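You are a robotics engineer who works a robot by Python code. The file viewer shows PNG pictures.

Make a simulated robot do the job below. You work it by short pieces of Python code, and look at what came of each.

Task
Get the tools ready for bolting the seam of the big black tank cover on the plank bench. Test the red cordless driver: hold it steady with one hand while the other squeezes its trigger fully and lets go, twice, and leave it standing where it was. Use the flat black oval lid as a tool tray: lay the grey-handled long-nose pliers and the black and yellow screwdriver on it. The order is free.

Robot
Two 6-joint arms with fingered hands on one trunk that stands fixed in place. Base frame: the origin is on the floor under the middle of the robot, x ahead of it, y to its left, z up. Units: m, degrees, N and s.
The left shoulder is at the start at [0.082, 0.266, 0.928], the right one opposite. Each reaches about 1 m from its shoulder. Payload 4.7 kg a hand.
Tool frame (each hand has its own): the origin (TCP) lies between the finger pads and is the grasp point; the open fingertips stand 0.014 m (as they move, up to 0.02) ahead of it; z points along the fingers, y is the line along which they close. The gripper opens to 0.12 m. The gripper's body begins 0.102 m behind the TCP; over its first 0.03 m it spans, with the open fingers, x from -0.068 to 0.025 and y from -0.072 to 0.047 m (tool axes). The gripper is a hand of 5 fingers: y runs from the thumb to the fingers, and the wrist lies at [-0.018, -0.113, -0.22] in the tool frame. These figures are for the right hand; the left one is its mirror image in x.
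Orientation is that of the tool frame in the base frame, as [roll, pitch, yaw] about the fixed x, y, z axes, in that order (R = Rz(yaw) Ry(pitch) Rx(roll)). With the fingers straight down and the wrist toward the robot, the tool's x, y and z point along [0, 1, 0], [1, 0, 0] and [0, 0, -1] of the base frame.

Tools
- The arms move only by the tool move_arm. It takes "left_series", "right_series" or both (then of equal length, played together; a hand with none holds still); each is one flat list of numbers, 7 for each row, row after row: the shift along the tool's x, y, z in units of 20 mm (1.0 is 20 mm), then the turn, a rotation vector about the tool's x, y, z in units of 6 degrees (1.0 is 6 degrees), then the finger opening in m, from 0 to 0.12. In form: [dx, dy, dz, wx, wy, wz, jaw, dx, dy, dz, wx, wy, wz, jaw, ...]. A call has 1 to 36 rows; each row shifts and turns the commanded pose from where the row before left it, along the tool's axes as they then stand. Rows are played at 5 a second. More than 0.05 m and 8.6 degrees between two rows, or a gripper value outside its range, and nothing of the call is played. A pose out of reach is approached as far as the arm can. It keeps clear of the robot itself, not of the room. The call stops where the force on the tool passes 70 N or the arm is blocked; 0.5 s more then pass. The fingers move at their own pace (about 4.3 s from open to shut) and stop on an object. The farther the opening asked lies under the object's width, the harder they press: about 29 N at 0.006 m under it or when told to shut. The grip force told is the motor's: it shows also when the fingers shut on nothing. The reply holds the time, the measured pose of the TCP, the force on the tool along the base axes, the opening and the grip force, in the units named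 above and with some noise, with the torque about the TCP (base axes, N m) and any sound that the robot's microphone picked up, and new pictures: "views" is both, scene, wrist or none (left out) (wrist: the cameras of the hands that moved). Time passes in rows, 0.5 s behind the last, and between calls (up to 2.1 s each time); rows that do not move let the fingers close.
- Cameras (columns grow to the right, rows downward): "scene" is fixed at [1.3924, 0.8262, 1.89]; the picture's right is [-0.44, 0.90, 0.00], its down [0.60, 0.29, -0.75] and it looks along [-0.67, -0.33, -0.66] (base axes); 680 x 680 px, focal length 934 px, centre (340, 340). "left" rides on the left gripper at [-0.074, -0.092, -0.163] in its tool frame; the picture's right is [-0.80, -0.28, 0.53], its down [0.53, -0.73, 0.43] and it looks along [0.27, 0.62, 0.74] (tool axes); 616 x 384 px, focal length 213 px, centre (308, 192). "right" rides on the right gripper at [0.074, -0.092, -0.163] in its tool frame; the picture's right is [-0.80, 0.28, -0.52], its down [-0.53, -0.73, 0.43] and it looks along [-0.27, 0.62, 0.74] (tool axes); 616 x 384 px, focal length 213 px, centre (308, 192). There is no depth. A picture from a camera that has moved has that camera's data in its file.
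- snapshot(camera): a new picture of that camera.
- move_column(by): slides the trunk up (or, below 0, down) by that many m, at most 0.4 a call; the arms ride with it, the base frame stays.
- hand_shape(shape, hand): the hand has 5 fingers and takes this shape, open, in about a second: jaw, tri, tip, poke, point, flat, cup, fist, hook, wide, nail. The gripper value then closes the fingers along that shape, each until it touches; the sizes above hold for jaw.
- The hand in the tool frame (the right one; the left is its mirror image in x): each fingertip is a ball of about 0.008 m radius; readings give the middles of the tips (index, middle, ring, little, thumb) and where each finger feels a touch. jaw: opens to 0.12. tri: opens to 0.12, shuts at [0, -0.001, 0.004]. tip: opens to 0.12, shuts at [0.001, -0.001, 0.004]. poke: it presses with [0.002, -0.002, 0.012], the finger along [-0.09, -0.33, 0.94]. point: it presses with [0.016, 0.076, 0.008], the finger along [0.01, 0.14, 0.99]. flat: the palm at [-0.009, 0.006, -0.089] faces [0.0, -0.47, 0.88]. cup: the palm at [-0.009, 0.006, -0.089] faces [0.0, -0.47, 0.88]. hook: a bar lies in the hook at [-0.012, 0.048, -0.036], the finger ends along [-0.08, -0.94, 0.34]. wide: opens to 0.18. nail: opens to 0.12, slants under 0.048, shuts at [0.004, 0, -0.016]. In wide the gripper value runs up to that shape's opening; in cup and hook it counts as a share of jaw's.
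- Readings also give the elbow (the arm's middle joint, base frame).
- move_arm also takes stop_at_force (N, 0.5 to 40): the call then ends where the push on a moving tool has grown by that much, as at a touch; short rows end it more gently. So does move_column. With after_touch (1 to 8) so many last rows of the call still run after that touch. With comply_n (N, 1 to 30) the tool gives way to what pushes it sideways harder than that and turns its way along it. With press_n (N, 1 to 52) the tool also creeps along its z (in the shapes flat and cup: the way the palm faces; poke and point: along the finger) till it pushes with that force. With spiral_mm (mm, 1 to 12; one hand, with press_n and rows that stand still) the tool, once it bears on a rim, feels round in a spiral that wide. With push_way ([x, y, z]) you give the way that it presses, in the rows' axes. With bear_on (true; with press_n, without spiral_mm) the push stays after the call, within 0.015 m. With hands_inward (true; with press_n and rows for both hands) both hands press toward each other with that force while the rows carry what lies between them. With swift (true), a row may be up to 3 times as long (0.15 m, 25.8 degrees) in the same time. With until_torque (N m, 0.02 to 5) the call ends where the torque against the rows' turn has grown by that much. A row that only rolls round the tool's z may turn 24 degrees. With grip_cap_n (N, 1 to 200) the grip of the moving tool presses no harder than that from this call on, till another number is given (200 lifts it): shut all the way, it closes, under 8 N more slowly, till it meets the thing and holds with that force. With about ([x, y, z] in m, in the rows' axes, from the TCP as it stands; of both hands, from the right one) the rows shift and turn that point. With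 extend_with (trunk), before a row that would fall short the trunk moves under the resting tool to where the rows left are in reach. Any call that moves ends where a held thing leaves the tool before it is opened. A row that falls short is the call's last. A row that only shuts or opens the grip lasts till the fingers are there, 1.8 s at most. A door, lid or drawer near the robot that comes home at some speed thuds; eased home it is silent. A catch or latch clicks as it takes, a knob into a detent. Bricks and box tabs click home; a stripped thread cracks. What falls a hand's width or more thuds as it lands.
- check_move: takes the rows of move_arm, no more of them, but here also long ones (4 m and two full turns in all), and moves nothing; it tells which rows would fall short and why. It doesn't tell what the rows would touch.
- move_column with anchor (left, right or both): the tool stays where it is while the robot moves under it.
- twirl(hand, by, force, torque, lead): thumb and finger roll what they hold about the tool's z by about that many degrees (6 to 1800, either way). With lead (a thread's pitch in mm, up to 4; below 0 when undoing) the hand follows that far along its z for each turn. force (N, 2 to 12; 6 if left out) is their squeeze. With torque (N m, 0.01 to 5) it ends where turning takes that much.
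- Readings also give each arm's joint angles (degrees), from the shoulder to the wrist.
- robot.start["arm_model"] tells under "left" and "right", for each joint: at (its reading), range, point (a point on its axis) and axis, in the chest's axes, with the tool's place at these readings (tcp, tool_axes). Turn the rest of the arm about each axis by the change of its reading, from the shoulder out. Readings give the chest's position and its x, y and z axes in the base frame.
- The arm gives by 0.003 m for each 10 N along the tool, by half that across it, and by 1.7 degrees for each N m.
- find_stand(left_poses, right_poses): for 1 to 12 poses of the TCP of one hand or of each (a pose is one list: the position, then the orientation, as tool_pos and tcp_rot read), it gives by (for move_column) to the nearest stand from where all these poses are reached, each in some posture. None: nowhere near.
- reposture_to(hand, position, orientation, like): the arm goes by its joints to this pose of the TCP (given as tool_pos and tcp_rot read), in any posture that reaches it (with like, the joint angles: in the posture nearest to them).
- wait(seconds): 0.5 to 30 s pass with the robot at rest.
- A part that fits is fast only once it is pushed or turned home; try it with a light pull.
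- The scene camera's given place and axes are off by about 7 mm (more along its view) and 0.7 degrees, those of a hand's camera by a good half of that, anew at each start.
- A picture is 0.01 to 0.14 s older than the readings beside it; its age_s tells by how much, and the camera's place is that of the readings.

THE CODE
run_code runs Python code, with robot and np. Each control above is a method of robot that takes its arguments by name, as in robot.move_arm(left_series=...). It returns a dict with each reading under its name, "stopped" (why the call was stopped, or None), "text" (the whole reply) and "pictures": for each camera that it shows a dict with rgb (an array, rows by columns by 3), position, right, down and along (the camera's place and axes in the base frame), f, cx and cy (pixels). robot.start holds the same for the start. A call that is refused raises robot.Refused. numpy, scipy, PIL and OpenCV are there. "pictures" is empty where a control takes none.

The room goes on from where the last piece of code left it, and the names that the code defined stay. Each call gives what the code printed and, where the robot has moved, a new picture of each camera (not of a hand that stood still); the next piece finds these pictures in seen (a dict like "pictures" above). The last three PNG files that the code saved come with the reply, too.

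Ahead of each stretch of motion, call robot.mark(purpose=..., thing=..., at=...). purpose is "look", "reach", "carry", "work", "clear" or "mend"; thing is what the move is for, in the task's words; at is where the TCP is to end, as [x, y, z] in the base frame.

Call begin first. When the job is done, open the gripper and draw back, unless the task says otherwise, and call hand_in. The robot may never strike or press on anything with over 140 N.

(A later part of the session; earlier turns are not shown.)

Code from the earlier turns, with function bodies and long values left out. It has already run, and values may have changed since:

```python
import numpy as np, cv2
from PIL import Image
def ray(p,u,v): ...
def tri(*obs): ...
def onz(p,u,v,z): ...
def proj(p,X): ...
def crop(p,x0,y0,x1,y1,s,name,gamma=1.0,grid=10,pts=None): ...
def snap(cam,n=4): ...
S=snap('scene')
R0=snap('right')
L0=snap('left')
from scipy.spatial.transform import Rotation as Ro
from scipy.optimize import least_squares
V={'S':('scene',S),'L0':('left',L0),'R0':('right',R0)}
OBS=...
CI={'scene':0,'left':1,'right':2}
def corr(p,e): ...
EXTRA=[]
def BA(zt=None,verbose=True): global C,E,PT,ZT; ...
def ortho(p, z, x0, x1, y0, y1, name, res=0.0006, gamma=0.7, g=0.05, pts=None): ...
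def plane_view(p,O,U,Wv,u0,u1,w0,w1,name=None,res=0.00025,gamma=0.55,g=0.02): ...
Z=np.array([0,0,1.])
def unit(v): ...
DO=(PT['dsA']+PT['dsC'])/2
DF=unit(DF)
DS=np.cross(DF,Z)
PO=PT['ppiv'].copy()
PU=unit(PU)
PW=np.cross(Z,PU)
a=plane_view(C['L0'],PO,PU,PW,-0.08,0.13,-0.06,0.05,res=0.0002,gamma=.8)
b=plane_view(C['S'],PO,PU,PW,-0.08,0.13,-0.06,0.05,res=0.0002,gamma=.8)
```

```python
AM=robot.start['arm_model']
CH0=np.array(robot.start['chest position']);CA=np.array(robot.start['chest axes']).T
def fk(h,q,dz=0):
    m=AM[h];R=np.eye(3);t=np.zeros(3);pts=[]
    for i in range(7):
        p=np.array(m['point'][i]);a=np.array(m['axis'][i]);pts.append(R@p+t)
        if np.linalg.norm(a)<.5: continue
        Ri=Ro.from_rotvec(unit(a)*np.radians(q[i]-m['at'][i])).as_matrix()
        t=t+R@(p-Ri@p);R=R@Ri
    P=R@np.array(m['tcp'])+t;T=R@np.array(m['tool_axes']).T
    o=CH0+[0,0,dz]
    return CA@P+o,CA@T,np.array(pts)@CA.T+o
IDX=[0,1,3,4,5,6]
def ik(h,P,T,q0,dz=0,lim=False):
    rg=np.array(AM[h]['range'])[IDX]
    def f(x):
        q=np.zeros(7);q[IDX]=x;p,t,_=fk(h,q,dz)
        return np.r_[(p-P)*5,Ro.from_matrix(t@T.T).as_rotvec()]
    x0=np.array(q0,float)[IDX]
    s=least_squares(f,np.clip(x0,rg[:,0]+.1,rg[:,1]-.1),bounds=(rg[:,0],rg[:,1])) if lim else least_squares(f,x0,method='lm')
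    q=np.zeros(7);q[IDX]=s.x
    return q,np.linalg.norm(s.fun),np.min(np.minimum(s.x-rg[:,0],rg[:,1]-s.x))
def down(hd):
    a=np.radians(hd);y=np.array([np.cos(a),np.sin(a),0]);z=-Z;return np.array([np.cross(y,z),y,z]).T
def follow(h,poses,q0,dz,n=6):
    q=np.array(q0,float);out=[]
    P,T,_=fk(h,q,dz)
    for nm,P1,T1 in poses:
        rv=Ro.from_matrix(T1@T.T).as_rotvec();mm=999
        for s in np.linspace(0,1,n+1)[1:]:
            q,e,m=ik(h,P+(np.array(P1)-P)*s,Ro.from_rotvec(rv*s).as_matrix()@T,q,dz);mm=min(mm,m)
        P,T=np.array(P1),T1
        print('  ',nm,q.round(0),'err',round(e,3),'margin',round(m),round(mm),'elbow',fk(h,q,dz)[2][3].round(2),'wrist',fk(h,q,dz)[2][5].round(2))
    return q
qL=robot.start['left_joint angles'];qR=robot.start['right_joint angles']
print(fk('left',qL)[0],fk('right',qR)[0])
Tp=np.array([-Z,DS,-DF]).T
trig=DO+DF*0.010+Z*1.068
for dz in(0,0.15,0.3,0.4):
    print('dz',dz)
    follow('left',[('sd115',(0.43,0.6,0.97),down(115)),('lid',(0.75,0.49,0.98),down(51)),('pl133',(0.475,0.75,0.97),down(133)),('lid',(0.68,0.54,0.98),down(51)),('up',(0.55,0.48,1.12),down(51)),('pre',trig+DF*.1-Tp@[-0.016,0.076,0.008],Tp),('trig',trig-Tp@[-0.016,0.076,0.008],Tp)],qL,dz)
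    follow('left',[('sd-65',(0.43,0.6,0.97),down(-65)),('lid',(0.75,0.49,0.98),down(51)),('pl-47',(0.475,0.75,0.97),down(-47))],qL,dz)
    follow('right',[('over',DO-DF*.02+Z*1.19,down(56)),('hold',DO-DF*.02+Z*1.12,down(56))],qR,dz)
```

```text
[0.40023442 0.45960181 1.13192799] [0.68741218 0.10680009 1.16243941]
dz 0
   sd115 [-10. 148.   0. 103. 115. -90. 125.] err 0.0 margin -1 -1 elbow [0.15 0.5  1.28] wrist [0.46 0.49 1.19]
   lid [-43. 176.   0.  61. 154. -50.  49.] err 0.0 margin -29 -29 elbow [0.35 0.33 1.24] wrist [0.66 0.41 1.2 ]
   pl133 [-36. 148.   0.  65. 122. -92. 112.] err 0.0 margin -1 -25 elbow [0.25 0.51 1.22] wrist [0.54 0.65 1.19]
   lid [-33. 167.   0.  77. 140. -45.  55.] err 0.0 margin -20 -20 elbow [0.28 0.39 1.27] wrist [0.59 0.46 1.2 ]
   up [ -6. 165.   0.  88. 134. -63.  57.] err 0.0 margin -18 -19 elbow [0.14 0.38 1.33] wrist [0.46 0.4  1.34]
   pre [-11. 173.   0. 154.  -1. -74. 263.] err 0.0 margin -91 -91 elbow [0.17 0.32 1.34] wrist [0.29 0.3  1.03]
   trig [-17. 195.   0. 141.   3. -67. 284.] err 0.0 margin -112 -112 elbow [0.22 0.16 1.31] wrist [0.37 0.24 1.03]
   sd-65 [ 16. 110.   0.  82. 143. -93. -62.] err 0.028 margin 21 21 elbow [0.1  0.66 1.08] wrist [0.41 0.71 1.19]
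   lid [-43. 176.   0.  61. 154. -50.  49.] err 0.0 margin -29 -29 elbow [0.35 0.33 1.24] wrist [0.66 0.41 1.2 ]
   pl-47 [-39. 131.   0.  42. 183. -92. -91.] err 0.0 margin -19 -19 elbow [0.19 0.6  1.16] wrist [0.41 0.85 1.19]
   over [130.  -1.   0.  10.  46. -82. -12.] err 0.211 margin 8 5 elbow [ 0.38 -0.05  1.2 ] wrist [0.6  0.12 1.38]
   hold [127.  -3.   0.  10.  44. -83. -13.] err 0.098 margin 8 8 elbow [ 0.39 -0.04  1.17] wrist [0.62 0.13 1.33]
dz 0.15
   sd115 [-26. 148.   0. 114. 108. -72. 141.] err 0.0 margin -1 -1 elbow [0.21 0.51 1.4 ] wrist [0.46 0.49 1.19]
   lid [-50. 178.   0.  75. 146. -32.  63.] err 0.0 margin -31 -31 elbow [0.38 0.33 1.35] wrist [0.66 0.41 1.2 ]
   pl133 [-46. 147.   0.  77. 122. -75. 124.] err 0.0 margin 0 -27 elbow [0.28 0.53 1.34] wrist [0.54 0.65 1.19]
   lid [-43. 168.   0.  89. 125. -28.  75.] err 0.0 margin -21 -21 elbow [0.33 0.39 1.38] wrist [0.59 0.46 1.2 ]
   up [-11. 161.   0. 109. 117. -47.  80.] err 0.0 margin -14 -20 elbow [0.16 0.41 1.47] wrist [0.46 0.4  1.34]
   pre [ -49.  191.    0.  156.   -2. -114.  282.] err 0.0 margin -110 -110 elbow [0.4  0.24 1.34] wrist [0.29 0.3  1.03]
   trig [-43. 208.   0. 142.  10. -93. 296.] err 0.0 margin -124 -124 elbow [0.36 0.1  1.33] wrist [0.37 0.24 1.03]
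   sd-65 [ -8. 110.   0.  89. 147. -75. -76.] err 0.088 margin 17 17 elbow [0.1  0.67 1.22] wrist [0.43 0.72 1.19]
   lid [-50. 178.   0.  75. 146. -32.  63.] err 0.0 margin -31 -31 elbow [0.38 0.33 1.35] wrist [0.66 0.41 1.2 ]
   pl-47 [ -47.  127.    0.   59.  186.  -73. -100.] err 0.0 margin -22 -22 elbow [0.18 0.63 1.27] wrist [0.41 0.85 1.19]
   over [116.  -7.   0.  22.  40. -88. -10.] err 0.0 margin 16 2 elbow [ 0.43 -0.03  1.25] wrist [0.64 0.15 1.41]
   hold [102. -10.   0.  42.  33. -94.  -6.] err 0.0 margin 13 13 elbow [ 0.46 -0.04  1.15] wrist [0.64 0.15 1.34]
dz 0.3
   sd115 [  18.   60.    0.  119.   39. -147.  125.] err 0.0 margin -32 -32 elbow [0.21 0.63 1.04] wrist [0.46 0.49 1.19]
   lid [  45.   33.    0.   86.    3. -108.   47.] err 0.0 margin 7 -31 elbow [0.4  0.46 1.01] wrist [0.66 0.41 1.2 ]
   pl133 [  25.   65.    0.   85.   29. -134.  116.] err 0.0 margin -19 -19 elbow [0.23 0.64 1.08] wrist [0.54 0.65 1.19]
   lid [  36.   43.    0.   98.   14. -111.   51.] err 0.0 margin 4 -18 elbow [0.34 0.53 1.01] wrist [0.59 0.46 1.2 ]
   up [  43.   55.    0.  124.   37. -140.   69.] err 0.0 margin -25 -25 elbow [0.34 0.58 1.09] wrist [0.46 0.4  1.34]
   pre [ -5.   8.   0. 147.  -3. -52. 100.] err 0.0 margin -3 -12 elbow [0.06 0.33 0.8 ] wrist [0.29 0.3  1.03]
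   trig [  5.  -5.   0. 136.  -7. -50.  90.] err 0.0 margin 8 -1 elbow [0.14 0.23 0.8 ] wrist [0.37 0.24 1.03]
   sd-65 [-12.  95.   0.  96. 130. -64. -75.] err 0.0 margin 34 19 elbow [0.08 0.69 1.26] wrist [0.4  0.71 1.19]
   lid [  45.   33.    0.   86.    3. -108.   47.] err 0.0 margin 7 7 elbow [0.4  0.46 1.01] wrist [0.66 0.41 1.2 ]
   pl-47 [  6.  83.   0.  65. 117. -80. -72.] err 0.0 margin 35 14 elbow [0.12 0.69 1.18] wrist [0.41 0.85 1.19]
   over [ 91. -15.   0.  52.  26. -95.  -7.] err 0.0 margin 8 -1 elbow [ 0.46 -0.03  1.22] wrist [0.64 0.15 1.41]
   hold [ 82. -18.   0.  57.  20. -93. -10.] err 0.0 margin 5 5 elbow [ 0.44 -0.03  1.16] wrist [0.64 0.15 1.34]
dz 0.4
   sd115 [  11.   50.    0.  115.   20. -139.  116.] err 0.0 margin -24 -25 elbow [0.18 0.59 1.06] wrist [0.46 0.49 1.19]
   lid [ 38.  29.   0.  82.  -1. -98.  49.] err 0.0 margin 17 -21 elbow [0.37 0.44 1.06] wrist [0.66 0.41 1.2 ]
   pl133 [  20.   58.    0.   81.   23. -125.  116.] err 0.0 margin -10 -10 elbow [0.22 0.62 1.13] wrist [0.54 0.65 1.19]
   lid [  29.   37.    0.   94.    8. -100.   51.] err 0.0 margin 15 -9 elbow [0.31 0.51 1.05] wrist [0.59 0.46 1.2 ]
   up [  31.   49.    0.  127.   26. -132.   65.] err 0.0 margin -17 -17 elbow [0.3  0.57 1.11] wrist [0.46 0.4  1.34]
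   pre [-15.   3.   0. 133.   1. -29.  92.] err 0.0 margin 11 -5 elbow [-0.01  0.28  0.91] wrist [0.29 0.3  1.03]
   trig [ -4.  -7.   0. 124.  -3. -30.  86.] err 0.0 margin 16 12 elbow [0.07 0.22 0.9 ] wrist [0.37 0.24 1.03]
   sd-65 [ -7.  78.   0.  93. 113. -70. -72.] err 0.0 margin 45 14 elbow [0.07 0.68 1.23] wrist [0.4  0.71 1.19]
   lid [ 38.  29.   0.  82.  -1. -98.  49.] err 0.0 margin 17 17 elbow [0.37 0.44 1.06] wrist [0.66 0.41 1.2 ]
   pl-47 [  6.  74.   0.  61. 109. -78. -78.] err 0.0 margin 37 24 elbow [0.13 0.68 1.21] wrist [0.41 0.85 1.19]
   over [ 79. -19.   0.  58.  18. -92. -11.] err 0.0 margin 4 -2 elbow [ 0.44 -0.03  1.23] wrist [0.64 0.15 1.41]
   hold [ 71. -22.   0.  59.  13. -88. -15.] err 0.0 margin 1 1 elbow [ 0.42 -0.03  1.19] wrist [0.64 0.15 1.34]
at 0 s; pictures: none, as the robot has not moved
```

```python
import time
def rot(a,th):
    K=np.array([[0,-a[2],a[1]],[a[2],0,-a[0]],[-a[1],a[0],0]]);return np.eye(3)+np.sin(th)*K+(1-np.cos(th))*K@K
MM={h:dict(p=np.array(AM[h]['point']),a=np.array([unit(a) if np.linalg.norm(a)>.5 else a for a in AM[h]['axis']]),at=np.array(AM[h]['at']),rg=np.array(AM[h]['range']),tcp=np.array(AM[h]['tcp']),T=Ro.from_matrix(np.array(AM[h]['tool_axes']).T).as_matrix()) for h in AM}
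def fkj(h,q,dz):
    m=MM[h];R=CA.copy();t=CH0+[0,0,dz];pts=[];ax=[]
    for i in IDX:
        p=m['p'][i];pts.append(R@p+t);ax.append(R@m['a'][i])
        Ri=rot(m['a'][i],np.radians(q[i]-m['at'][i]));t=t+R@(p-Ri@p);R=R@Ri
    P=R@m['tcp']+t;pts=np.array(pts);ax=np.array(ax)
    J=np.vstack([np.cross(ax,P-pts).T*3,ax.T])
    return P,R@m['T'],pts,J
def ik(h,P,T,q0,dz=0,it=40):
    q=np.array(q0,float)
    for k in range(it):
        p,t,_,J=fkj(h,q,dz);e=np.r_[(P-p)*3,Ro.from_matrix(T@t.T).as_rotvec()]
        if np.linalg.norm(e)<2e-4:break
        d=J.T@np.linalg.solve(J@J.T+1e-4*np.eye(6),e);d*=min(1,.3/np.abs(d).max());q[IDX]+=np.degrees(d)
    rg=MM[h]['rg'][IDX]
    return q,np.linalg.norm(e),np.min(np.minimum(q[IDX]-rg[:,0],rg[:,1]-q[IDX]))
rng=np.random.default_rng(0)
def allik(h,P,T,dz,n=14,mm=-3):
    out=[];rg=MM[h]['rg']
    for k in range(n):
        q,e,m=ik(h,np.array(P),T,rng.uniform(rg[:,0],rg[:,1]),dz,30)
        if e<1e-3 and m>mm and not any(np.abs(q-o[0]).max()<3 for o in out): out.append((q,m))
    return out
keys=[('start',(0.403,0.463,1.129),down(0)),('sd115',(0.43,0.6,0.97),down(115)),('sd-65',(0.43,0.6,0.97),down(-65)),('lid',(0.75,0.49,0.98),down(51)),('pl133',(0.475,0.75,0.97),down(133)),('pl-47',(0.475,0.75,0.97),down(-47)),('trig',trig-Tp@[-0.016,0.076,0.008],Tp)]
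t0=time.time()
for dz in(0.25,0.4,0.52):
    print('dz',dz)
    for nm,P,T in keys:
        for q,m in allik('left',P,T,dz):
            _,_,pts,J=fkj('left',q,dz);print('  ',nm,q.round(0),round(m),'elbow',pts[2].round(2),'det',np.linalg.det(J).round(2))
print(time.time()-t0)
```

```text
dz 0.25
   lid [  49.   35.    0.   87.    4. -112.   46.] 3 elbow [0.42 0.46 0.99] det 1.64
   pl-47 [  7.  88.   0.  66. 120. -82. -70.] 33 elbow [0.12 0.69 1.16] det 0.71
   pl-47 [  7.  88.   0.  66. -60.  82. 110.] 33 elbow [0.12 0.69 1.16] det -0.71
   trig [ 12.  -2.   0. 140.  -8. -61.  92.] 4 elbow [0.19 0.24 0.76] det 0.5
dz 0.4
   sd-65 [ -7.  78.   0.  93. 113. -70. -72.] 45 elbow [0.07 0.68 1.23] det 0.85
   lid [ 38.  29.   0.  82.  -1. -98.  49.] 17 elbow [0.37 0.44 1.06] det 1.86
   pl-47 [  6.  74.   0.  61. -71.  78. 103.] 37 elbow [0.13 0.68 1.21] det -1.07
   pl-47 [  6.  74.   0.  61. 109. -78. -78.] 37 elbow [0.13 0.68 1.21] det 1.07
   trig [ -4.  -7.   0. 124.  -3. -30.  86.] 16 elbow [0.07 0.22 0.9 ] det 0.45
dz 0.52
   start [-18.  83.   0. 141.  43. -60.  55.] 3 elbow [0.04 0.69 1.39] det 0.22
   start [-55. 137.   0. 139. -15. -40. 141.] 5 elbow [0.24 0.59 1.65] det -0.17
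   sd-65 [ -4.  62.   0.  83.  99. -74. -79.] 41 elbow [0.08 0.64 1.24] det 1.32
   sd-65 [ -4.  62.   0.  84. -81.  74. 101.] 41 elbow [0.08 0.64 1.24] det -1.32
   lid [ 33.  24.   0.  72.  -5. -82.  52.] 33 elbow [0.34 0.41 1.14] det 1.94
   pl133 [  18.   49.    0.   70.   14. -113.  116.] 2 elbow [0.22 0.58 1.19] det 1.56
   pl-47 [ 11.  63.   0.  48. -80.  77.  91.] 38 elbow [0.16 0.64 1.26] det -1.15
   pl-47 [ 11.  63.   0.  48. 100. -77. -89.] 38 elbow [0.16 0.64 1.26] det 1.15
   trig [ -8.  -6.   0. 106.  -0.  -8.  85.] 17 elbow [0.05 0.22 1.02] det 0.19
1.3823153972625732
at 0 s; pictures: none, as the robot has not moved
```

```python
def follow(h,poses,q0,dz,n=10):
    q=np.array(q0,float)
    P,T,_,_=fkj(h,q,dz)
    for nm,P1,T1 in poses:
        rv=Ro.from_matrix(T1@T.T).as_rotvec();mm=999;md=9;me=0
        for s in np.linspace(0,1,n+1)[1:]:
            q,e,m=ik(h,P+(np.array(P1)-P)*s,Ro.from_rotvec(rv*s).as_matrix()@T,q,dz);mm=min(mm,m);me=max(me,e)
            _,_,pts,J=fkj(h,q,dz);md=min(md,np.linalg.det(J))
        P,T=np.array(P1),T1
        print('  ',nm,q.round(0),'err',round(me,3),'margin',round(m),round(mm),'det',round(md,2),'elb',pts[2].round(2),'wr',pts[4].round(2))
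    return q
def Rv(ax,deg): return Ro.from_rotvec(unit(ax)*np.radians(deg)).as_matrix()
def rpy(T): return Ro.from_matrix(T).as_euler('xyz',degrees=True)
TIP=np.array([-0.016,0.076,0.008])
for dz in(0.4,0.45,0.5):
    print('dz',dz)
    follow('left',[('sd',(0.43,0.6,0.97),down(-65)),('hover',(0.43,0.6,1.07),down(-65)),('lid',(0.81,0.44,1.05),down(51)),('lid',(0.81,0.44,0.98),down(51)),('lid',(0.81,0.44,1.05),down(51)),('pl',(0.475,0.75,1.05),down(-47)),('pl',(0.475,0.75,0.97),down(-47)),('pl',(0.475,0.75,1.04),down(-47)),('lid',(0.63,0.58,1.04),down(51)),('pre',trig+DF*.13-Tp@TIP,Tp),('trig',trig-Tp@TIP,Tp)],[-4,62,0,83,99,-74,-79],dz)
    for t in(0,15,25):
        T=down(56)@Rv([1,0,0],-t)
        follow('right',[('over%d'%t,DO-DF*.02+Z*1.113-T[:,2]*.08,T),('hold',DO-DF*.02+Z*1.113-T[:,2]*.008,T)],qR,dz)
print(T[:,2])
```

```text
dz 0.4
   sd [ -7.  78.   0.  93. 113. -70. -72.] err 0.0 margin 45 41 det 0.85 elb [0.07 0.68 1.23] wr [0.4  0.71 1.19]
   hover [-12.  95.   0.  96. 130. -64. -75.] err 0.0 margin 34 34 det 0.38 elb [0.08 0.69 1.36] wr [0.4  0.71 1.29]
   lid [  51.   25.    0.   73.   -5. -100.   47.] err 0.0 margin 15 14 det 0.49 elb [0.44 0.39 1.12] wr [0.72 0.36 1.27]
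   lid [ 47.  23.   0.  69.  -7. -93.  49.] err 0.0 margin 22 16 det 1.93 elb [0.42 0.38 1.09] wr [0.72 0.36 1.2 ]
   lid [  51.   25.    0.   73.   -5. -100.   47.] err 0.0 margin 15 15 det 1.92 elb [0.44 0.39 1.12] wr [0.72 0.36 1.27]
   pl [  6.  82.   0.  65. 115. -79. -73.] err 0.0 margin 36 16 det 0.87 elb [0.12 0.69 1.27] wr [0.41 0.85 1.27]
   pl [  6.  74.   0.  61. 109. -78. -78.] err 0.0 margin 37 36 det 0.9 elb [0.13 0.68 1.21] wr [0.41 0.85 1.19]
   pl [  6.  81.   0.  65. 115. -79. -74.] err 0.0 margin 36 36 det 0.91 elb [0.12 0.69 1.26] wr [0.41 0.85 1.26]
   lid [  26.   50.    0.  103.   21. -105.   56.] err 0.0 margin 10 10 det 0.64 elb [0.27 0.58 1.1 ] wr [0.54 0.5  1.26]
   pre [-19.   6.   0. 135.   1. -27.  96.] err 0.0 margin 9 5 det 0.32 elb [-0.04  0.31  0.91] wr [0.27 0.31 1.03]
   trig [ -4.  -7.   0. 124.  -3. -30.  86.] err 0.0 margin 16 10 det 0.33 elb [0.07 0.22 0.9 ] wr [0.37 0.24 1.03]
   over0 [ 79. -19.   0.  58.  18. -92. -11.] err 0.0 margin 4 -2 det -1.62 elb [ 0.44 -0.03  1.24] wr [0.64 0.15 1.41]
   hold [ 71. -22.   0.  59.  13. -88. -15.] err 0.0 margin 1 1 det -1.51 elb [ 0.42 -0.03  1.19] wr [0.64 0.15 1.34]
   over15 [ 64. -22.   0.  80.  16. -90. -15.] err 0.0 margin 1 -3 det -1.62 elb [ 0.4  -0.04  1.15] wr [0.6  0.09 1.37]
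   hold [ 59. -24.   0.  75.  13. -81. -20.] err 0.0 margin -1 -1 det -1.52 elb [ 0.38 -0.03  1.12] wr [0.61 0.1  1.3 ]
   over25 [ 55. -24.   0.  89.  16. -84. -20.] err 0.0 margin -1 -3 det -1.61 elb [ 0.37 -0.04  1.1 ] wr [0.58 0.05 1.34]
   hold [ 51. -26.   0.  81.  15. -74. -25.] err 0.0 margin -3 -3 det -1.39 elb [ 0.35 -0.04  1.09] wr [0.6  0.08 1.27]
dz 0.45
   sd [ -6.  71.   0.  90. 106. -72. -74.] err 0.0 margin 43 41 det 1.06 elb [0.08 0.67 1.23] wr [0.4  0.71 1.19]
   hover [ -9.  85.   0.  95. 120. -67. -72.] err 0.0 margin 44 44 det 0.63 elb [0.07 0.69 1.34] wr [0.4  0.71 1.29]
   lid [ 48.  23.   0.  70.  -7. -95.  49.] err 0.0 margin 20 20 det 0.69 elb [0.42 0.39 1.15] wr [0.72 0.36 1.27]
   lid [ 44.  21.   0.  65.  -9. -87.  51.] err 0.0 margin 28 21 det 1.94 elb [0.41 0.38 1.12] wr [0.72 0.36 1.2 ]
   lid [ 48.  23.   0.  71.  -7. -95.  49.] err 0.0 margin 20 20 det 1.94 elb [0.42 0.39 1.15] wr [0.72 0.36 1.27]
   pl [  6.  77.   0.  63. 111. -78. -76.] err 0.0 margin 37 21 det 1.0 elb [0.13 0.68 1.28] wr [0.41 0.85 1.27]
   pl [  8.  69.   0.  57. 105. -77. -81.] err 0.0 margin 38 37 det 1.02 elb [0.14 0.66 1.23] wr [0.41 0.85 1.19]
   pl [  6.  76.   0.  62. 111. -78. -76.] err 0.0 margin 37 37 det 1.02 elb [0.13 0.68 1.28] wr [0.41 0.85 1.26]
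   lid [  23.   46.    0.  101.   17. -100.   55.] err 0.0 margin 15 15 det 0.79 elb [0.25 0.56 1.12] wr [0.54 0.5  1.26]
   pre [-21.   4.   0. 128.   5. -18.  91.] err 0.0 margin 16 11 det 0.26 elb [-0.05  0.29  0.97] wr [0.27 0.31 1.03]
   trig [ -6.  -7.   0. 117.  -2. -20.  85.] err 0.0 margin 16 16 det 0.28 elb [0.06 0.22 0.95] wr [0.37 0.24 1.03]
   over0 [ 74. -21.   0.  59.  14. -89. -14.] err 0.0 margin 2 -2 det -1.61 elb [ 0.42 -0.03  1.25] wr [0.64 0.15 1.41]
   hold [ 67. -23.   0.  58.  10. -84. -18.] err 0.0 margin 0 0 det -1.48 elb [ 0.4  -0.03  1.21] wr [0.64 0.15 1.34]
   over15 [ 59. -24.   0.  80.  13. -86. -19.] err 0.0 margin -1 -3 det -1.61 elb [ 0.38 -0.04  1.17] wr [0.6  0.09 1.37]
   hold [ 54. -26.   0.  73.  11. -77. -24.] err 0.0 margin -3 -3 det -1.47 elb [ 0.36 -0.03  1.15] wr [0.61 0.1  1.3 ]
   over25 [ 50. -26.   0.  89.  15. -80. -25.] err 0.0 margin -3 -4 det -1.6 elb [ 0.35 -0.04  1.13] wr [0.58 0.05 1.34]
   hold [ 47. -27.   0.  79.  15. -70. -30.] err 0.0 margin -4 -4 det -1.35 elb [ 0.33 -0.04  1.12] wr [0.6  0.08 1.27]
dz 0.5
   sd [ -4.  64.   0.  86. 101. -73. -78.] err 0.0 margin 42 41 det 1.25 elb [0.08 0.65 1.24] wr [0.4  0.71 1.19]
   hover [ -7.  78.   0.  93. 113. -70. -72.] err 0.0 margin 45 42 det 0.85 elb [0.07 0.68 1.33] wr [0.4  0.71 1.29]
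   lid [ 45.  22.   0.  67.  -8. -89.  50.] err 0.0 margin 26 26 det 0.88 elb [0.41 0.38 1.18] wr [0.72 0.36 1.27]
   lid [ 43.  20.   0.  60. -10. -80.  53.] err 0.0 margin 35 27 det 1.86 elb [0.4  0.37 1.16] wr [0.72 0.36 1.2 ]
   lid [ 45.  22.   0.  67.  -8. -89.  50.] err 0.0 margin 26 26 det 1.88 elb [0.41 0.38 1.18] wr [0.72 0.36 1.27]
   pl [  7.  72.   0.  60. 108. -78. -79.] err 0.0 margin 37 27 det 1.1 elb [0.13 0.67 1.3 ] wr [0.41 0.85 1.27]
   pl [ 10.  64.   0.  51. 102. -77. -87.] err 0.0 margin 38 37 det 1.12 elb [0.16 0.65 1.25] wr [0.41 0.85 1.19]
   pl [  7.  71.   0.  59. 107. -78. -80.] err 0.0 margin 37 37 det 1.12 elb [0.14 0.67 1.29] wr [0.41 0.85 1.26]
   lid [ 20.  42.   0.  98.  13. -95.  54.] err 0.0 margin 20 20 det 0.93 elb [0.24 0.54 1.14] wr [0.54 0.5  1.26]
   pre [-22.   3.   0. 119.  13.  -9.  81.] err 0.0 margin 25 18 det 0.16 elb [-0.06  0.29  1.02] wr [0.27 0.31 1.03]
   trig [ -8.  -6.   0. 109.  -0. -12.  84.] err 0.0 margin 17 17 det 0.18 elb [0.05 0.22 1.  ] wr [0.37 0.24 1.03]
   over0 [ 69. -23.   0.  58.  12. -86. -16.] err 0.0 margin 0 -3 det -1.59 elb [ 0.41 -0.03  1.27] wr [0.64 0.15 1.41]
   hold [ 63. -24.   0.  55.   9. -79. -20.] err 0.0 margin -1 -1 det -1.44 elb [ 0.39 -0.03  1.24] wr [0.64 0.15 1.34]
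   over15 [ 53. -26.   0.  78.  11. -82. -24.] err 0.0 margin -3 -3 det -1.59 elb [ 0.36 -0.04  1.19] wr [0.6  0.09 1.37]
   hold [ 50. -26.   0.  70.  11. -72. -28.] err 0.0 margin -3 -3 det -1.44 elb [ 0.34 -0.04  1.18] wr [0.61 0.1  1.3 ]
   over25 [ 44. -27.   0.  87.  15. -76. -30.] err 0.0 margin -4 -4 det -1.59 elb [ 0.32 -0.04  1.16] wr [0.58 0.05 1.34]
   hold [ 43. -27.   0.  76.  16. -65. -34.] err 0.0 margin -4 -4 det -1.32 elb [ 0.32 -0.04  1.15] wr [0.6  0.08 1.27]
[ 0.23632513  0.35036642 -0.90630779]
at 0 s; pictures: none, as the robot has not moved
```

```python
dz=0.4
for lean in(10,15,20,25):
  for t in (0,8):
    T=Rv(DS,lean)@down(56.1)@Rv([1,0,0],-t)
    follow('right',[('over%d %d'%(lean,t),DO-DF*.02+Z*1.113-T[:,2]*.08,T),('hold',DO-DF*.02+Z*1.113-T[:,2]*.008,T)],qR,dz)
print(T[:,2])
def pose(P,T): return [float(x) for x in list(P)+list(rpy(T))]
TH=Rv(DS,15)@down(56.1)
print(robot.find_stand(left_poses=[pose((0.43,0.6,0.97),down(-65)),pose((0.43,0.6,1.05),down(-65)),pose((0.81,0.44,0.98),down(51)),pose((0.475,0.75,0.97),down(-47)),pose((0.63,0.58,1.04),down(51)),pose(trig+DF*.13-Tp@TIP,Tp),pose(trig-DF*.012-Tp@TIP,Tp)],right_poses=[pose(DO-DF*.02+Z*1.12,TH)]*7)['text'])
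print(robot.find_stand(left_poses=[pose(trig-DF*.012-Tp@TIP,Tp)])['text'])
print(robot.find_stand(right_poses=[pose(DO-DF*.02+Z*1.12,TH)])['text'])
qh,_,_=ik('left',np.array((0.43,0.6,1.05)),down(-65),[-7,78,0,93,113,-70,-72],dz)
for s in np.linspace(0,1,8):
    q=np.array(qL)*(1-s)+qh*s;P,T,pts,J=fkj('left',q,dz);print(q.round(0),P.round(3),T[:,2].round(2),np.linalg.det(J).round(2))
```

```text
over10 0 [ 81. -15.   0.  50.  30. -89.  -9.] err 0.0 margin 8 -2 det -1.66 elb [ 0.46 -0.05  1.25] wr [0.69 0.12 1.41]
   hold [ 73. -18.   0.  53.  25. -86. -12.] err 0.0 margin 5 5 det -1.47 elb [ 0.43 -0.05  1.2 ] wr [0.68 0.13 1.33]
   over10 8 [ 72. -16.   0.  65.  28. -89.  -8.] err 0.0 margin 7 -2 det -1.69 elb [ 0.44 -0.06  1.2 ] wr [0.66 0.09 1.39]
   hold [ 66. -19.   0.  64.  23. -84. -13.] err 0.0 margin 4 4 det -1.64 elb [ 0.42 -0.05  1.16] wr [0.66 0.1  1.32]
   over15 0 [ 82. -13.   0.  46.  36. -87.  -9.] err 0.0 margin 10 -2 det -1.67 elb [ 0.46 -0.06  1.26] wr [0.71 0.11 1.4 ]
   hold [ 74. -16.   0.  50.  31. -85. -11.] err 0.0 margin 7 7 det -1.43 elb [ 0.44 -0.06  1.21] wr [0.69 0.12 1.33]
   over15 8 [ 73. -14.   0.  62.  34. -88.  -7.] err 0.0 margin 9 -2 det -1.72 elb [ 0.45 -0.08  1.2 ] wr [0.68 0.08 1.38]
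   hold [ 67. -18.   0.  61.  29. -83. -11.] err 0.0 margin 5 5 det -1.65 elb [ 0.43 -0.06  1.16] wr [0.67 0.09 1.31]
   over20 0 [ 83. -11.   0.  40.  42. -85.  -9.] err 0.0 margin 12 -2 det -1.68 elb [ 0.47 -0.07  1.28] wr [0.73 0.09 1.39]
   hold [ 75. -15.   0.  46.  36. -84. -10.] err 0.0 margin 8 8 det -1.36 elb [ 0.45 -0.06  1.22] wr [0.71 0.11 1.32]
   over20 8 [ 74. -12.   0.  58.  39. -86.  -6.] err 0.0 margin 11 -2 det -1.74 elb [ 0.46 -0.09  1.21] wr [0.7  0.06 1.37]
   hold [ 67. -16.   0.  58.  34. -82.  -9.] err 0.0 margin 7 7 det -1.64 elb [ 0.43 -0.07  1.17] wr [0.69 0.09 1.3 ]
   over25 0 [ 85.  -9.   0.  34.  48. -83. -11.] err 0.0 margin 14 -1 det -1.69 elb [ 0.48 -0.08  1.29] wr [0.75 0.08 1.38]
   hold [ 76. -13.   0.  42.  42. -83. -10.] err 0.0 margin 10 10 det -1.26 elb [ 0.46 -0.07  1.22] wr [0.72 0.1  1.31]
   over25 8 [ 74. -10.   0.  54.  44. -84.  -5.] err 0.0 margin 13 -2 det -1.76 elb [ 0.47 -0.1   1.21] wr [0.72 0.05 1.36]
   hold [ 68. -15.   0.  55.  39. -81.  -8.] err 0.0 margin 8 8 det -1.6 elb [ 0.44 -0.08  1.17] wr [0.7  0.08 1.3 ]
[-0.26989472  0.3487212  -0.89752458]
code11:10: UserWarning: Gimbal lock detected. Setting third angle to zero since it is not possible to uniquely determine all angles.
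  print(robot.find_stand(left_poses=[pose((0.43,0.6,0.97),down(-65)),pose((0.43,0.6,1.05),down(-65)),pose((0.81,0.44,0.98),down(51)),pose((0.475,0.75,0.97),down(-47)),pose((0.63,0.58,1.04),down(51)),pose(trig+DF*.13-Tp@TIP,Tp),pose(trig-DF*.012-Tp@TIP,Tp)],right_poses=[pose(DO-DF*.02+Z*1.12,TH)]*7)['text'])
by: 0.4
code11:11: UserWarning: Gimbal lock detected. Setting third angle to zero since it is not possible to uniquely determine all angles.
  print(robot.find_stand(left_poses=[pose(trig-DF*.012-Tp@TIP,Tp)])['text'])
by: 0.0
by: 0.3
[ 32. 136.   0. 105. 130. -74.  21.] [0.4   0.46  1.532] [ 0.  0. -1.] -0.58
[ 26. 129.   0. 104. 129. -73.   7.] [0.43  0.486 1.478] [-0.06  0.04 -1.  ] -0.45
[ 20. 123.   0. 103. 129. -72.  -6.] [0.453 0.511 1.417] [-0.1   0.06 -0.99] -0.31
[ 14. 116.   0. 101. 128. -70. -20.] [0.468 0.535 1.35 ] [-0.11  0.08 -0.99] -0.15
[  8. 110.   0. 100. 128. -69. -33.] [0.474 0.557 1.278] [-0.11  0.07 -0.99] 0.0
[  2. 104.   0.  99. 127. -68. -46.] [0.47  0.576 1.203] [-0.08  0.06 -0.99] 0.16
[ -4.  97.   0.  97. 126. -67. -60.] [0.456 0.59  1.126] [-0.05  0.03 -1.  ] 0.33
[-11.  91.   0.  96. 126. -65. -73.] [0.43 0.6  1.05] [ 0. -0. -1.] 0.49
at 0 s; pictures: scene
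```

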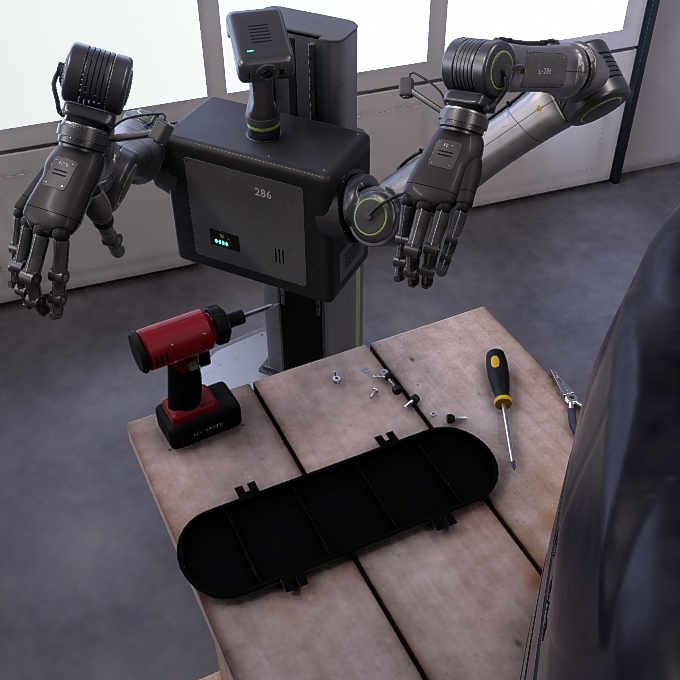

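```python
import warnings;warnings.filterwarnings('ignore')
robot.mark(purpose='reach',thing='black and yellow screwdriver',at=[0.43,0.60,0.97])
r=robot.move_column(by=0.4);print(r['text']);ST=r
S1=snap('scene');L1=snap('left');R1=snap('right')
crop(L1,0,0,616,384,2,'a.png',0.7,grid=20)
crop(R1,0,100,300,384,4,'b.png',0.7)
```

```text
t: 5.5
left_tool_pos: [0.4029, 0.4632, 1.5283]
left_tcp_rot: [-179.9, 0.1, 90.1]
left_force: [0.2, -0.2, 0.8]
left_ft_torque: [0.0, 0.03, 0.04]
left_grip_width: 0.1194
left_grip_force: 0.0
left_shape: jaw
left_fingertips: [[-0.007, 0.0684, 0.0041], [0.0121, 0.0679, 0.005], [0.0327, 0.069, -0.0001], [0.0509, 0.0675, -0.0224], [0.0001, -0.0691, 0.0032]]
left_joint angles: [32.6, 135.9, 0.0, 105.3, 130.2, -74.3, 20.8]
left_elbow: [-0.002, 0.567, 1.6228]
right_tool_pos: [0.6911, 0.1111, 1.5581]
right_tcp_rot: [-179.9, 0.1, 90.0]
right_force: [-0.3, 0.7, 1.1]
right_ft_torque: [-0.04, 0.0, -0.01]
right_grip_width: 0.1194
right_grip_force: 0.0
right_shape: jaw
right_fingertips: [[0.0073, 0.0679, 0.0039], [-0.0129, 0.068, 0.0055], [-0.033, 0.0694, 0.0005], [-0.0513, 0.0675, -0.0223], [0.0007, -0.0686, 0.0025]]
right_joint angles: [118.4, 0.1, 0.0, 39.9, 11.3, -116.1, 32.8]
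right_elbow: [0.4313, -0.072, 1.5309]
trunk travel left (down, up): [-0.802, 0.138]
chest position: [0.0031, 0.0031, 1.324]
chest axes: [[1.0, 0.0, -0.0031], [0.0, 1.0, -0.0026], [0.0031, 0.0026, 1.0]]
at 6 s; pictures: scene, right, left, a.png, b.png
```

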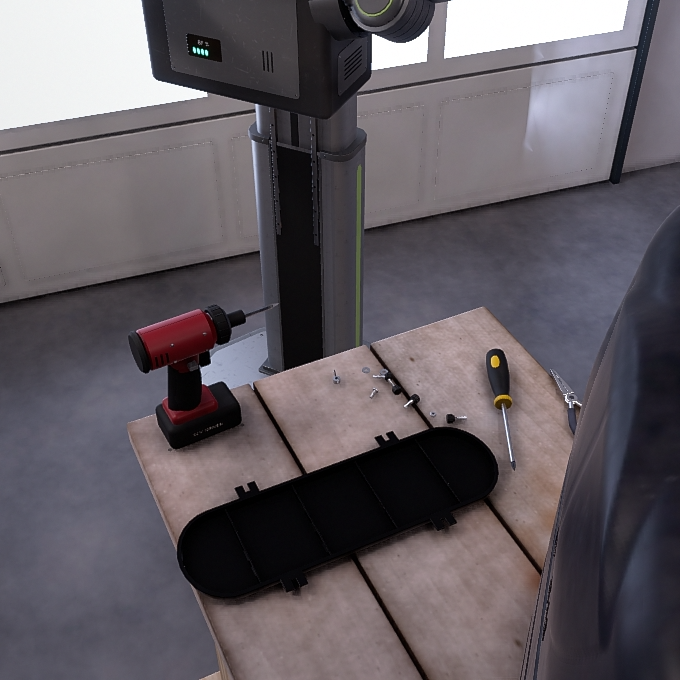

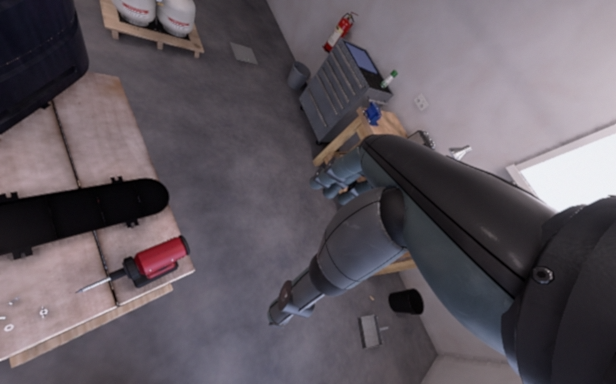

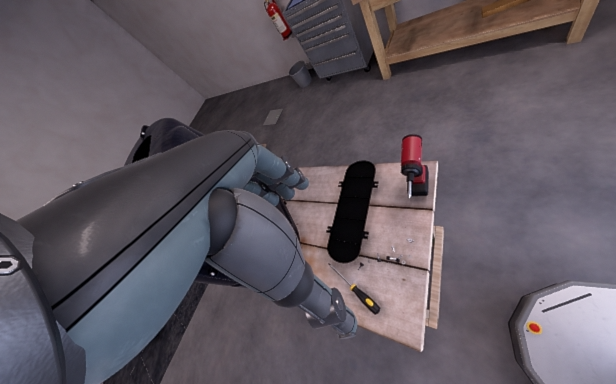

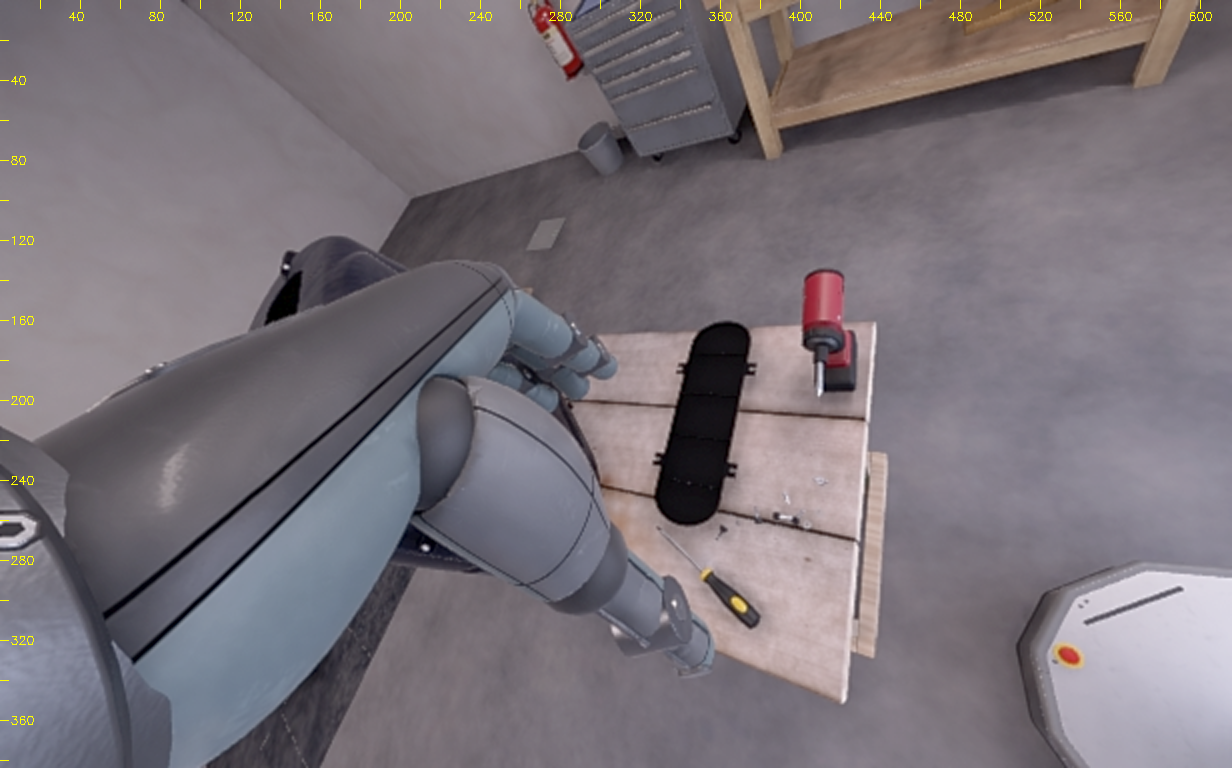

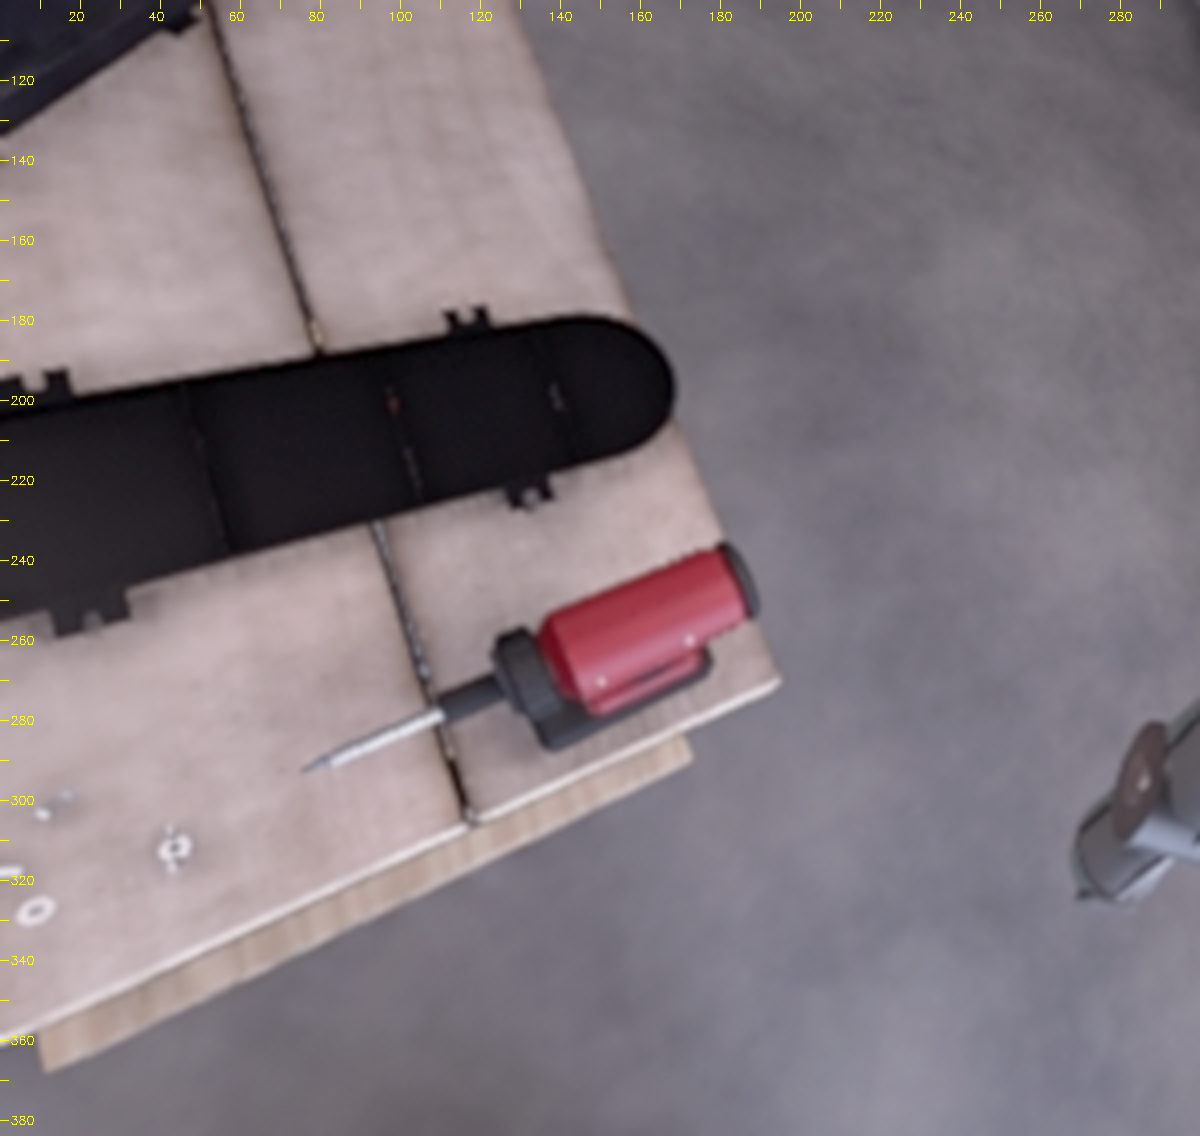

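```python
V['L1']=('left',L1);V['R1']=('right',R1)
for n,uv in dict(c1=(195,269.5),g1=(117,304.8),w1=(8.8,327.7),wing=(43.5,312),bit=(75,293),dsC=(150.2,270.2),t1=(121.3,176.2),t2=(110.5,177.6)).items(): OBS[n][1]['R1']=uv
BA(verbose=False)
crop(L1,310,180,450,360,7,'a.png',0.8,pts=None)
for n in('c1','g1','g2','knot','wing','bit','k1'):print(n,proj(C['L1'],PT[n]).round(1))
print('cover foot',[onz(C['R1'],u,v,ZT) for u,v in[(0,134),(52,100),(85,72),(88,60)]],[onz(C['L1'],u,v,ZT) for u,v in[(287,203),(300,240),(240,286),(200,282)]])
print('sd',onz(C['S'],514.3,470.5,ZT+.004),onz(C['S'],503,403,ZT+.013),onz(C['S'],496,356,ZT+.015))
```

```text
cost 8.990450359032234 ZT 0.947 +- 0.0035
[[-2.06  2.64 -2.96 -0.11 -0.56 -0.11]
 [-0.5   0.51  2.89  0.1   0.26 -0.13]
 [ 0.96  1.1  -4.1   0.03  0.04 -0.15]]
[]
c1 [436.6 161. ]
g1 [432.3 210. ]
g2 [427.6 270.4]
knot [403.7 280.1]
wing [410.1 240.6]
bit [408.9 198.7]
k1 [388.1 258.1]
cover foot [array([0.8268, 0.7656, 0.947 ]), array([0.9857, 0.7894, 0.947 ]), array([1.1394, 0.8285, 0.947 ]), array([1.1903, 0.8624, 0.947 ])] [array([0.9513, 0.7718, 0.947 ]), array([0.7376, 0.7614, 0.947 ]), array([0.6913, 1.1201, 0.947 ]), array([0.8271, 1.3968, 0.947 ])]
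sd [0.58   0.6707 0.951 ] [0.4775 0.619  0.96  ] [0.3918 0.5787 0.962 ]
at 6 s; pictures: a.png
```

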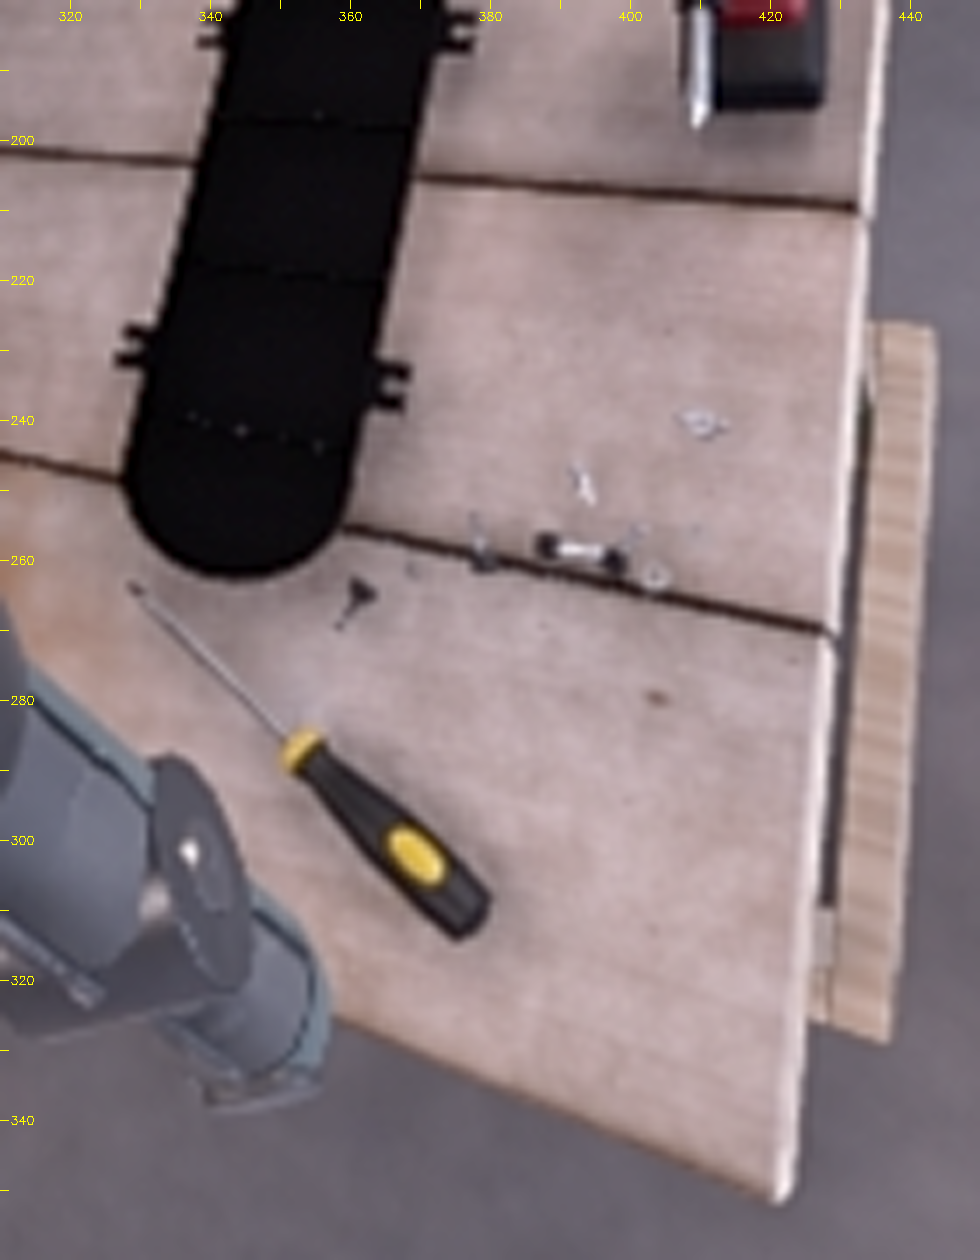

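```python
for n,uv in dict(g1=(432.3,209.5),g2=(427.5,270),knot=(403.7,279.6),wing=(409.8,240.3),bit=(409.5,198.8),k1=(388.1,258),w2=(403.4,262.6)).items(): OBS[n][1]['L1']=uv
OBS['c2']=(0,{'S':(483,306.3),'L1':(420.8,351.6)})
OBS['sdy']=(None,{'S':(495.3,361.3),'L1':(369.3,302.3)})
OBS['sdt']=(None,{'S':(514.3,470.7),'L1':(327.6,262.7)})
BA(verbose=False);print(PT['sdy'],PT['sdt'])
SU=PT['sdt']-PT['sdy'];SU[2]=0;SU=unit(SU);SW=np.cross(Z,SU);SO=PT['sdy'].copy();SO[2]=ZT+.014
a=plane_view(C['L1'],SO,SU,SW,-0.07,0.21,-0.04,0.04,res=0.00022,gamma=.8);b=plane_view(C['S'],SO,SU,SW,-0.07,0.21,-0.04,0.04,res=0.00022,gamma=.8)
Image.fromarray(np.vstack([a,b])).save('a.png');print(np.degrees(np.arctan2(SU[1],SU[0])))
zr=np.mean([PT[k][2] for k in('t1','t2','t3','t4')]);print('rim',zr-ZT)
tabs=np.array([onz(C['S'],u,v,zr) for u,v in[(235,488),(393,431),(456.5,522),(286.3,591.5)]])
LO=tabs.mean(0);LU=unit(tabs[0]-tabs[1]+tabs[3]-tabs[2]);LW=np.cross(Z,LU);print(LO,LU,np.degrees(np.arctan2(LU[1],LU[0])))
Image.fromarray(np.vstack([plane_view(C[k],LO,LU,LW,-0.24,0.24,-0.09,0.09,res=0.0004,gamma=.5) for k in('S','L1','L0')])).save('b.png')
```

```text
cost 10.831137956312917 ZT 0.9469 +- 0.0032
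[[-2.31  3.34 -4.15 -0.08 -0.54 -0.14]
 [-0.55  0.58  2.55  0.05  0.24 -0.1 ]
 [ 0.96  1.24 -4.18  0.03  0.03 -0.15]]
[]
[0.41647818 0.5853177  0.97494615] [0.58889116 0.6730536  0.96118721]
26.97020742266857
rim 0.013629693853325464
[0.7354   0.499175 0.9605  ] [ 0.78672995 -0.61729733  0.        ] -38.11903836441451
at 6 s; pictures: a.png, b.png
```

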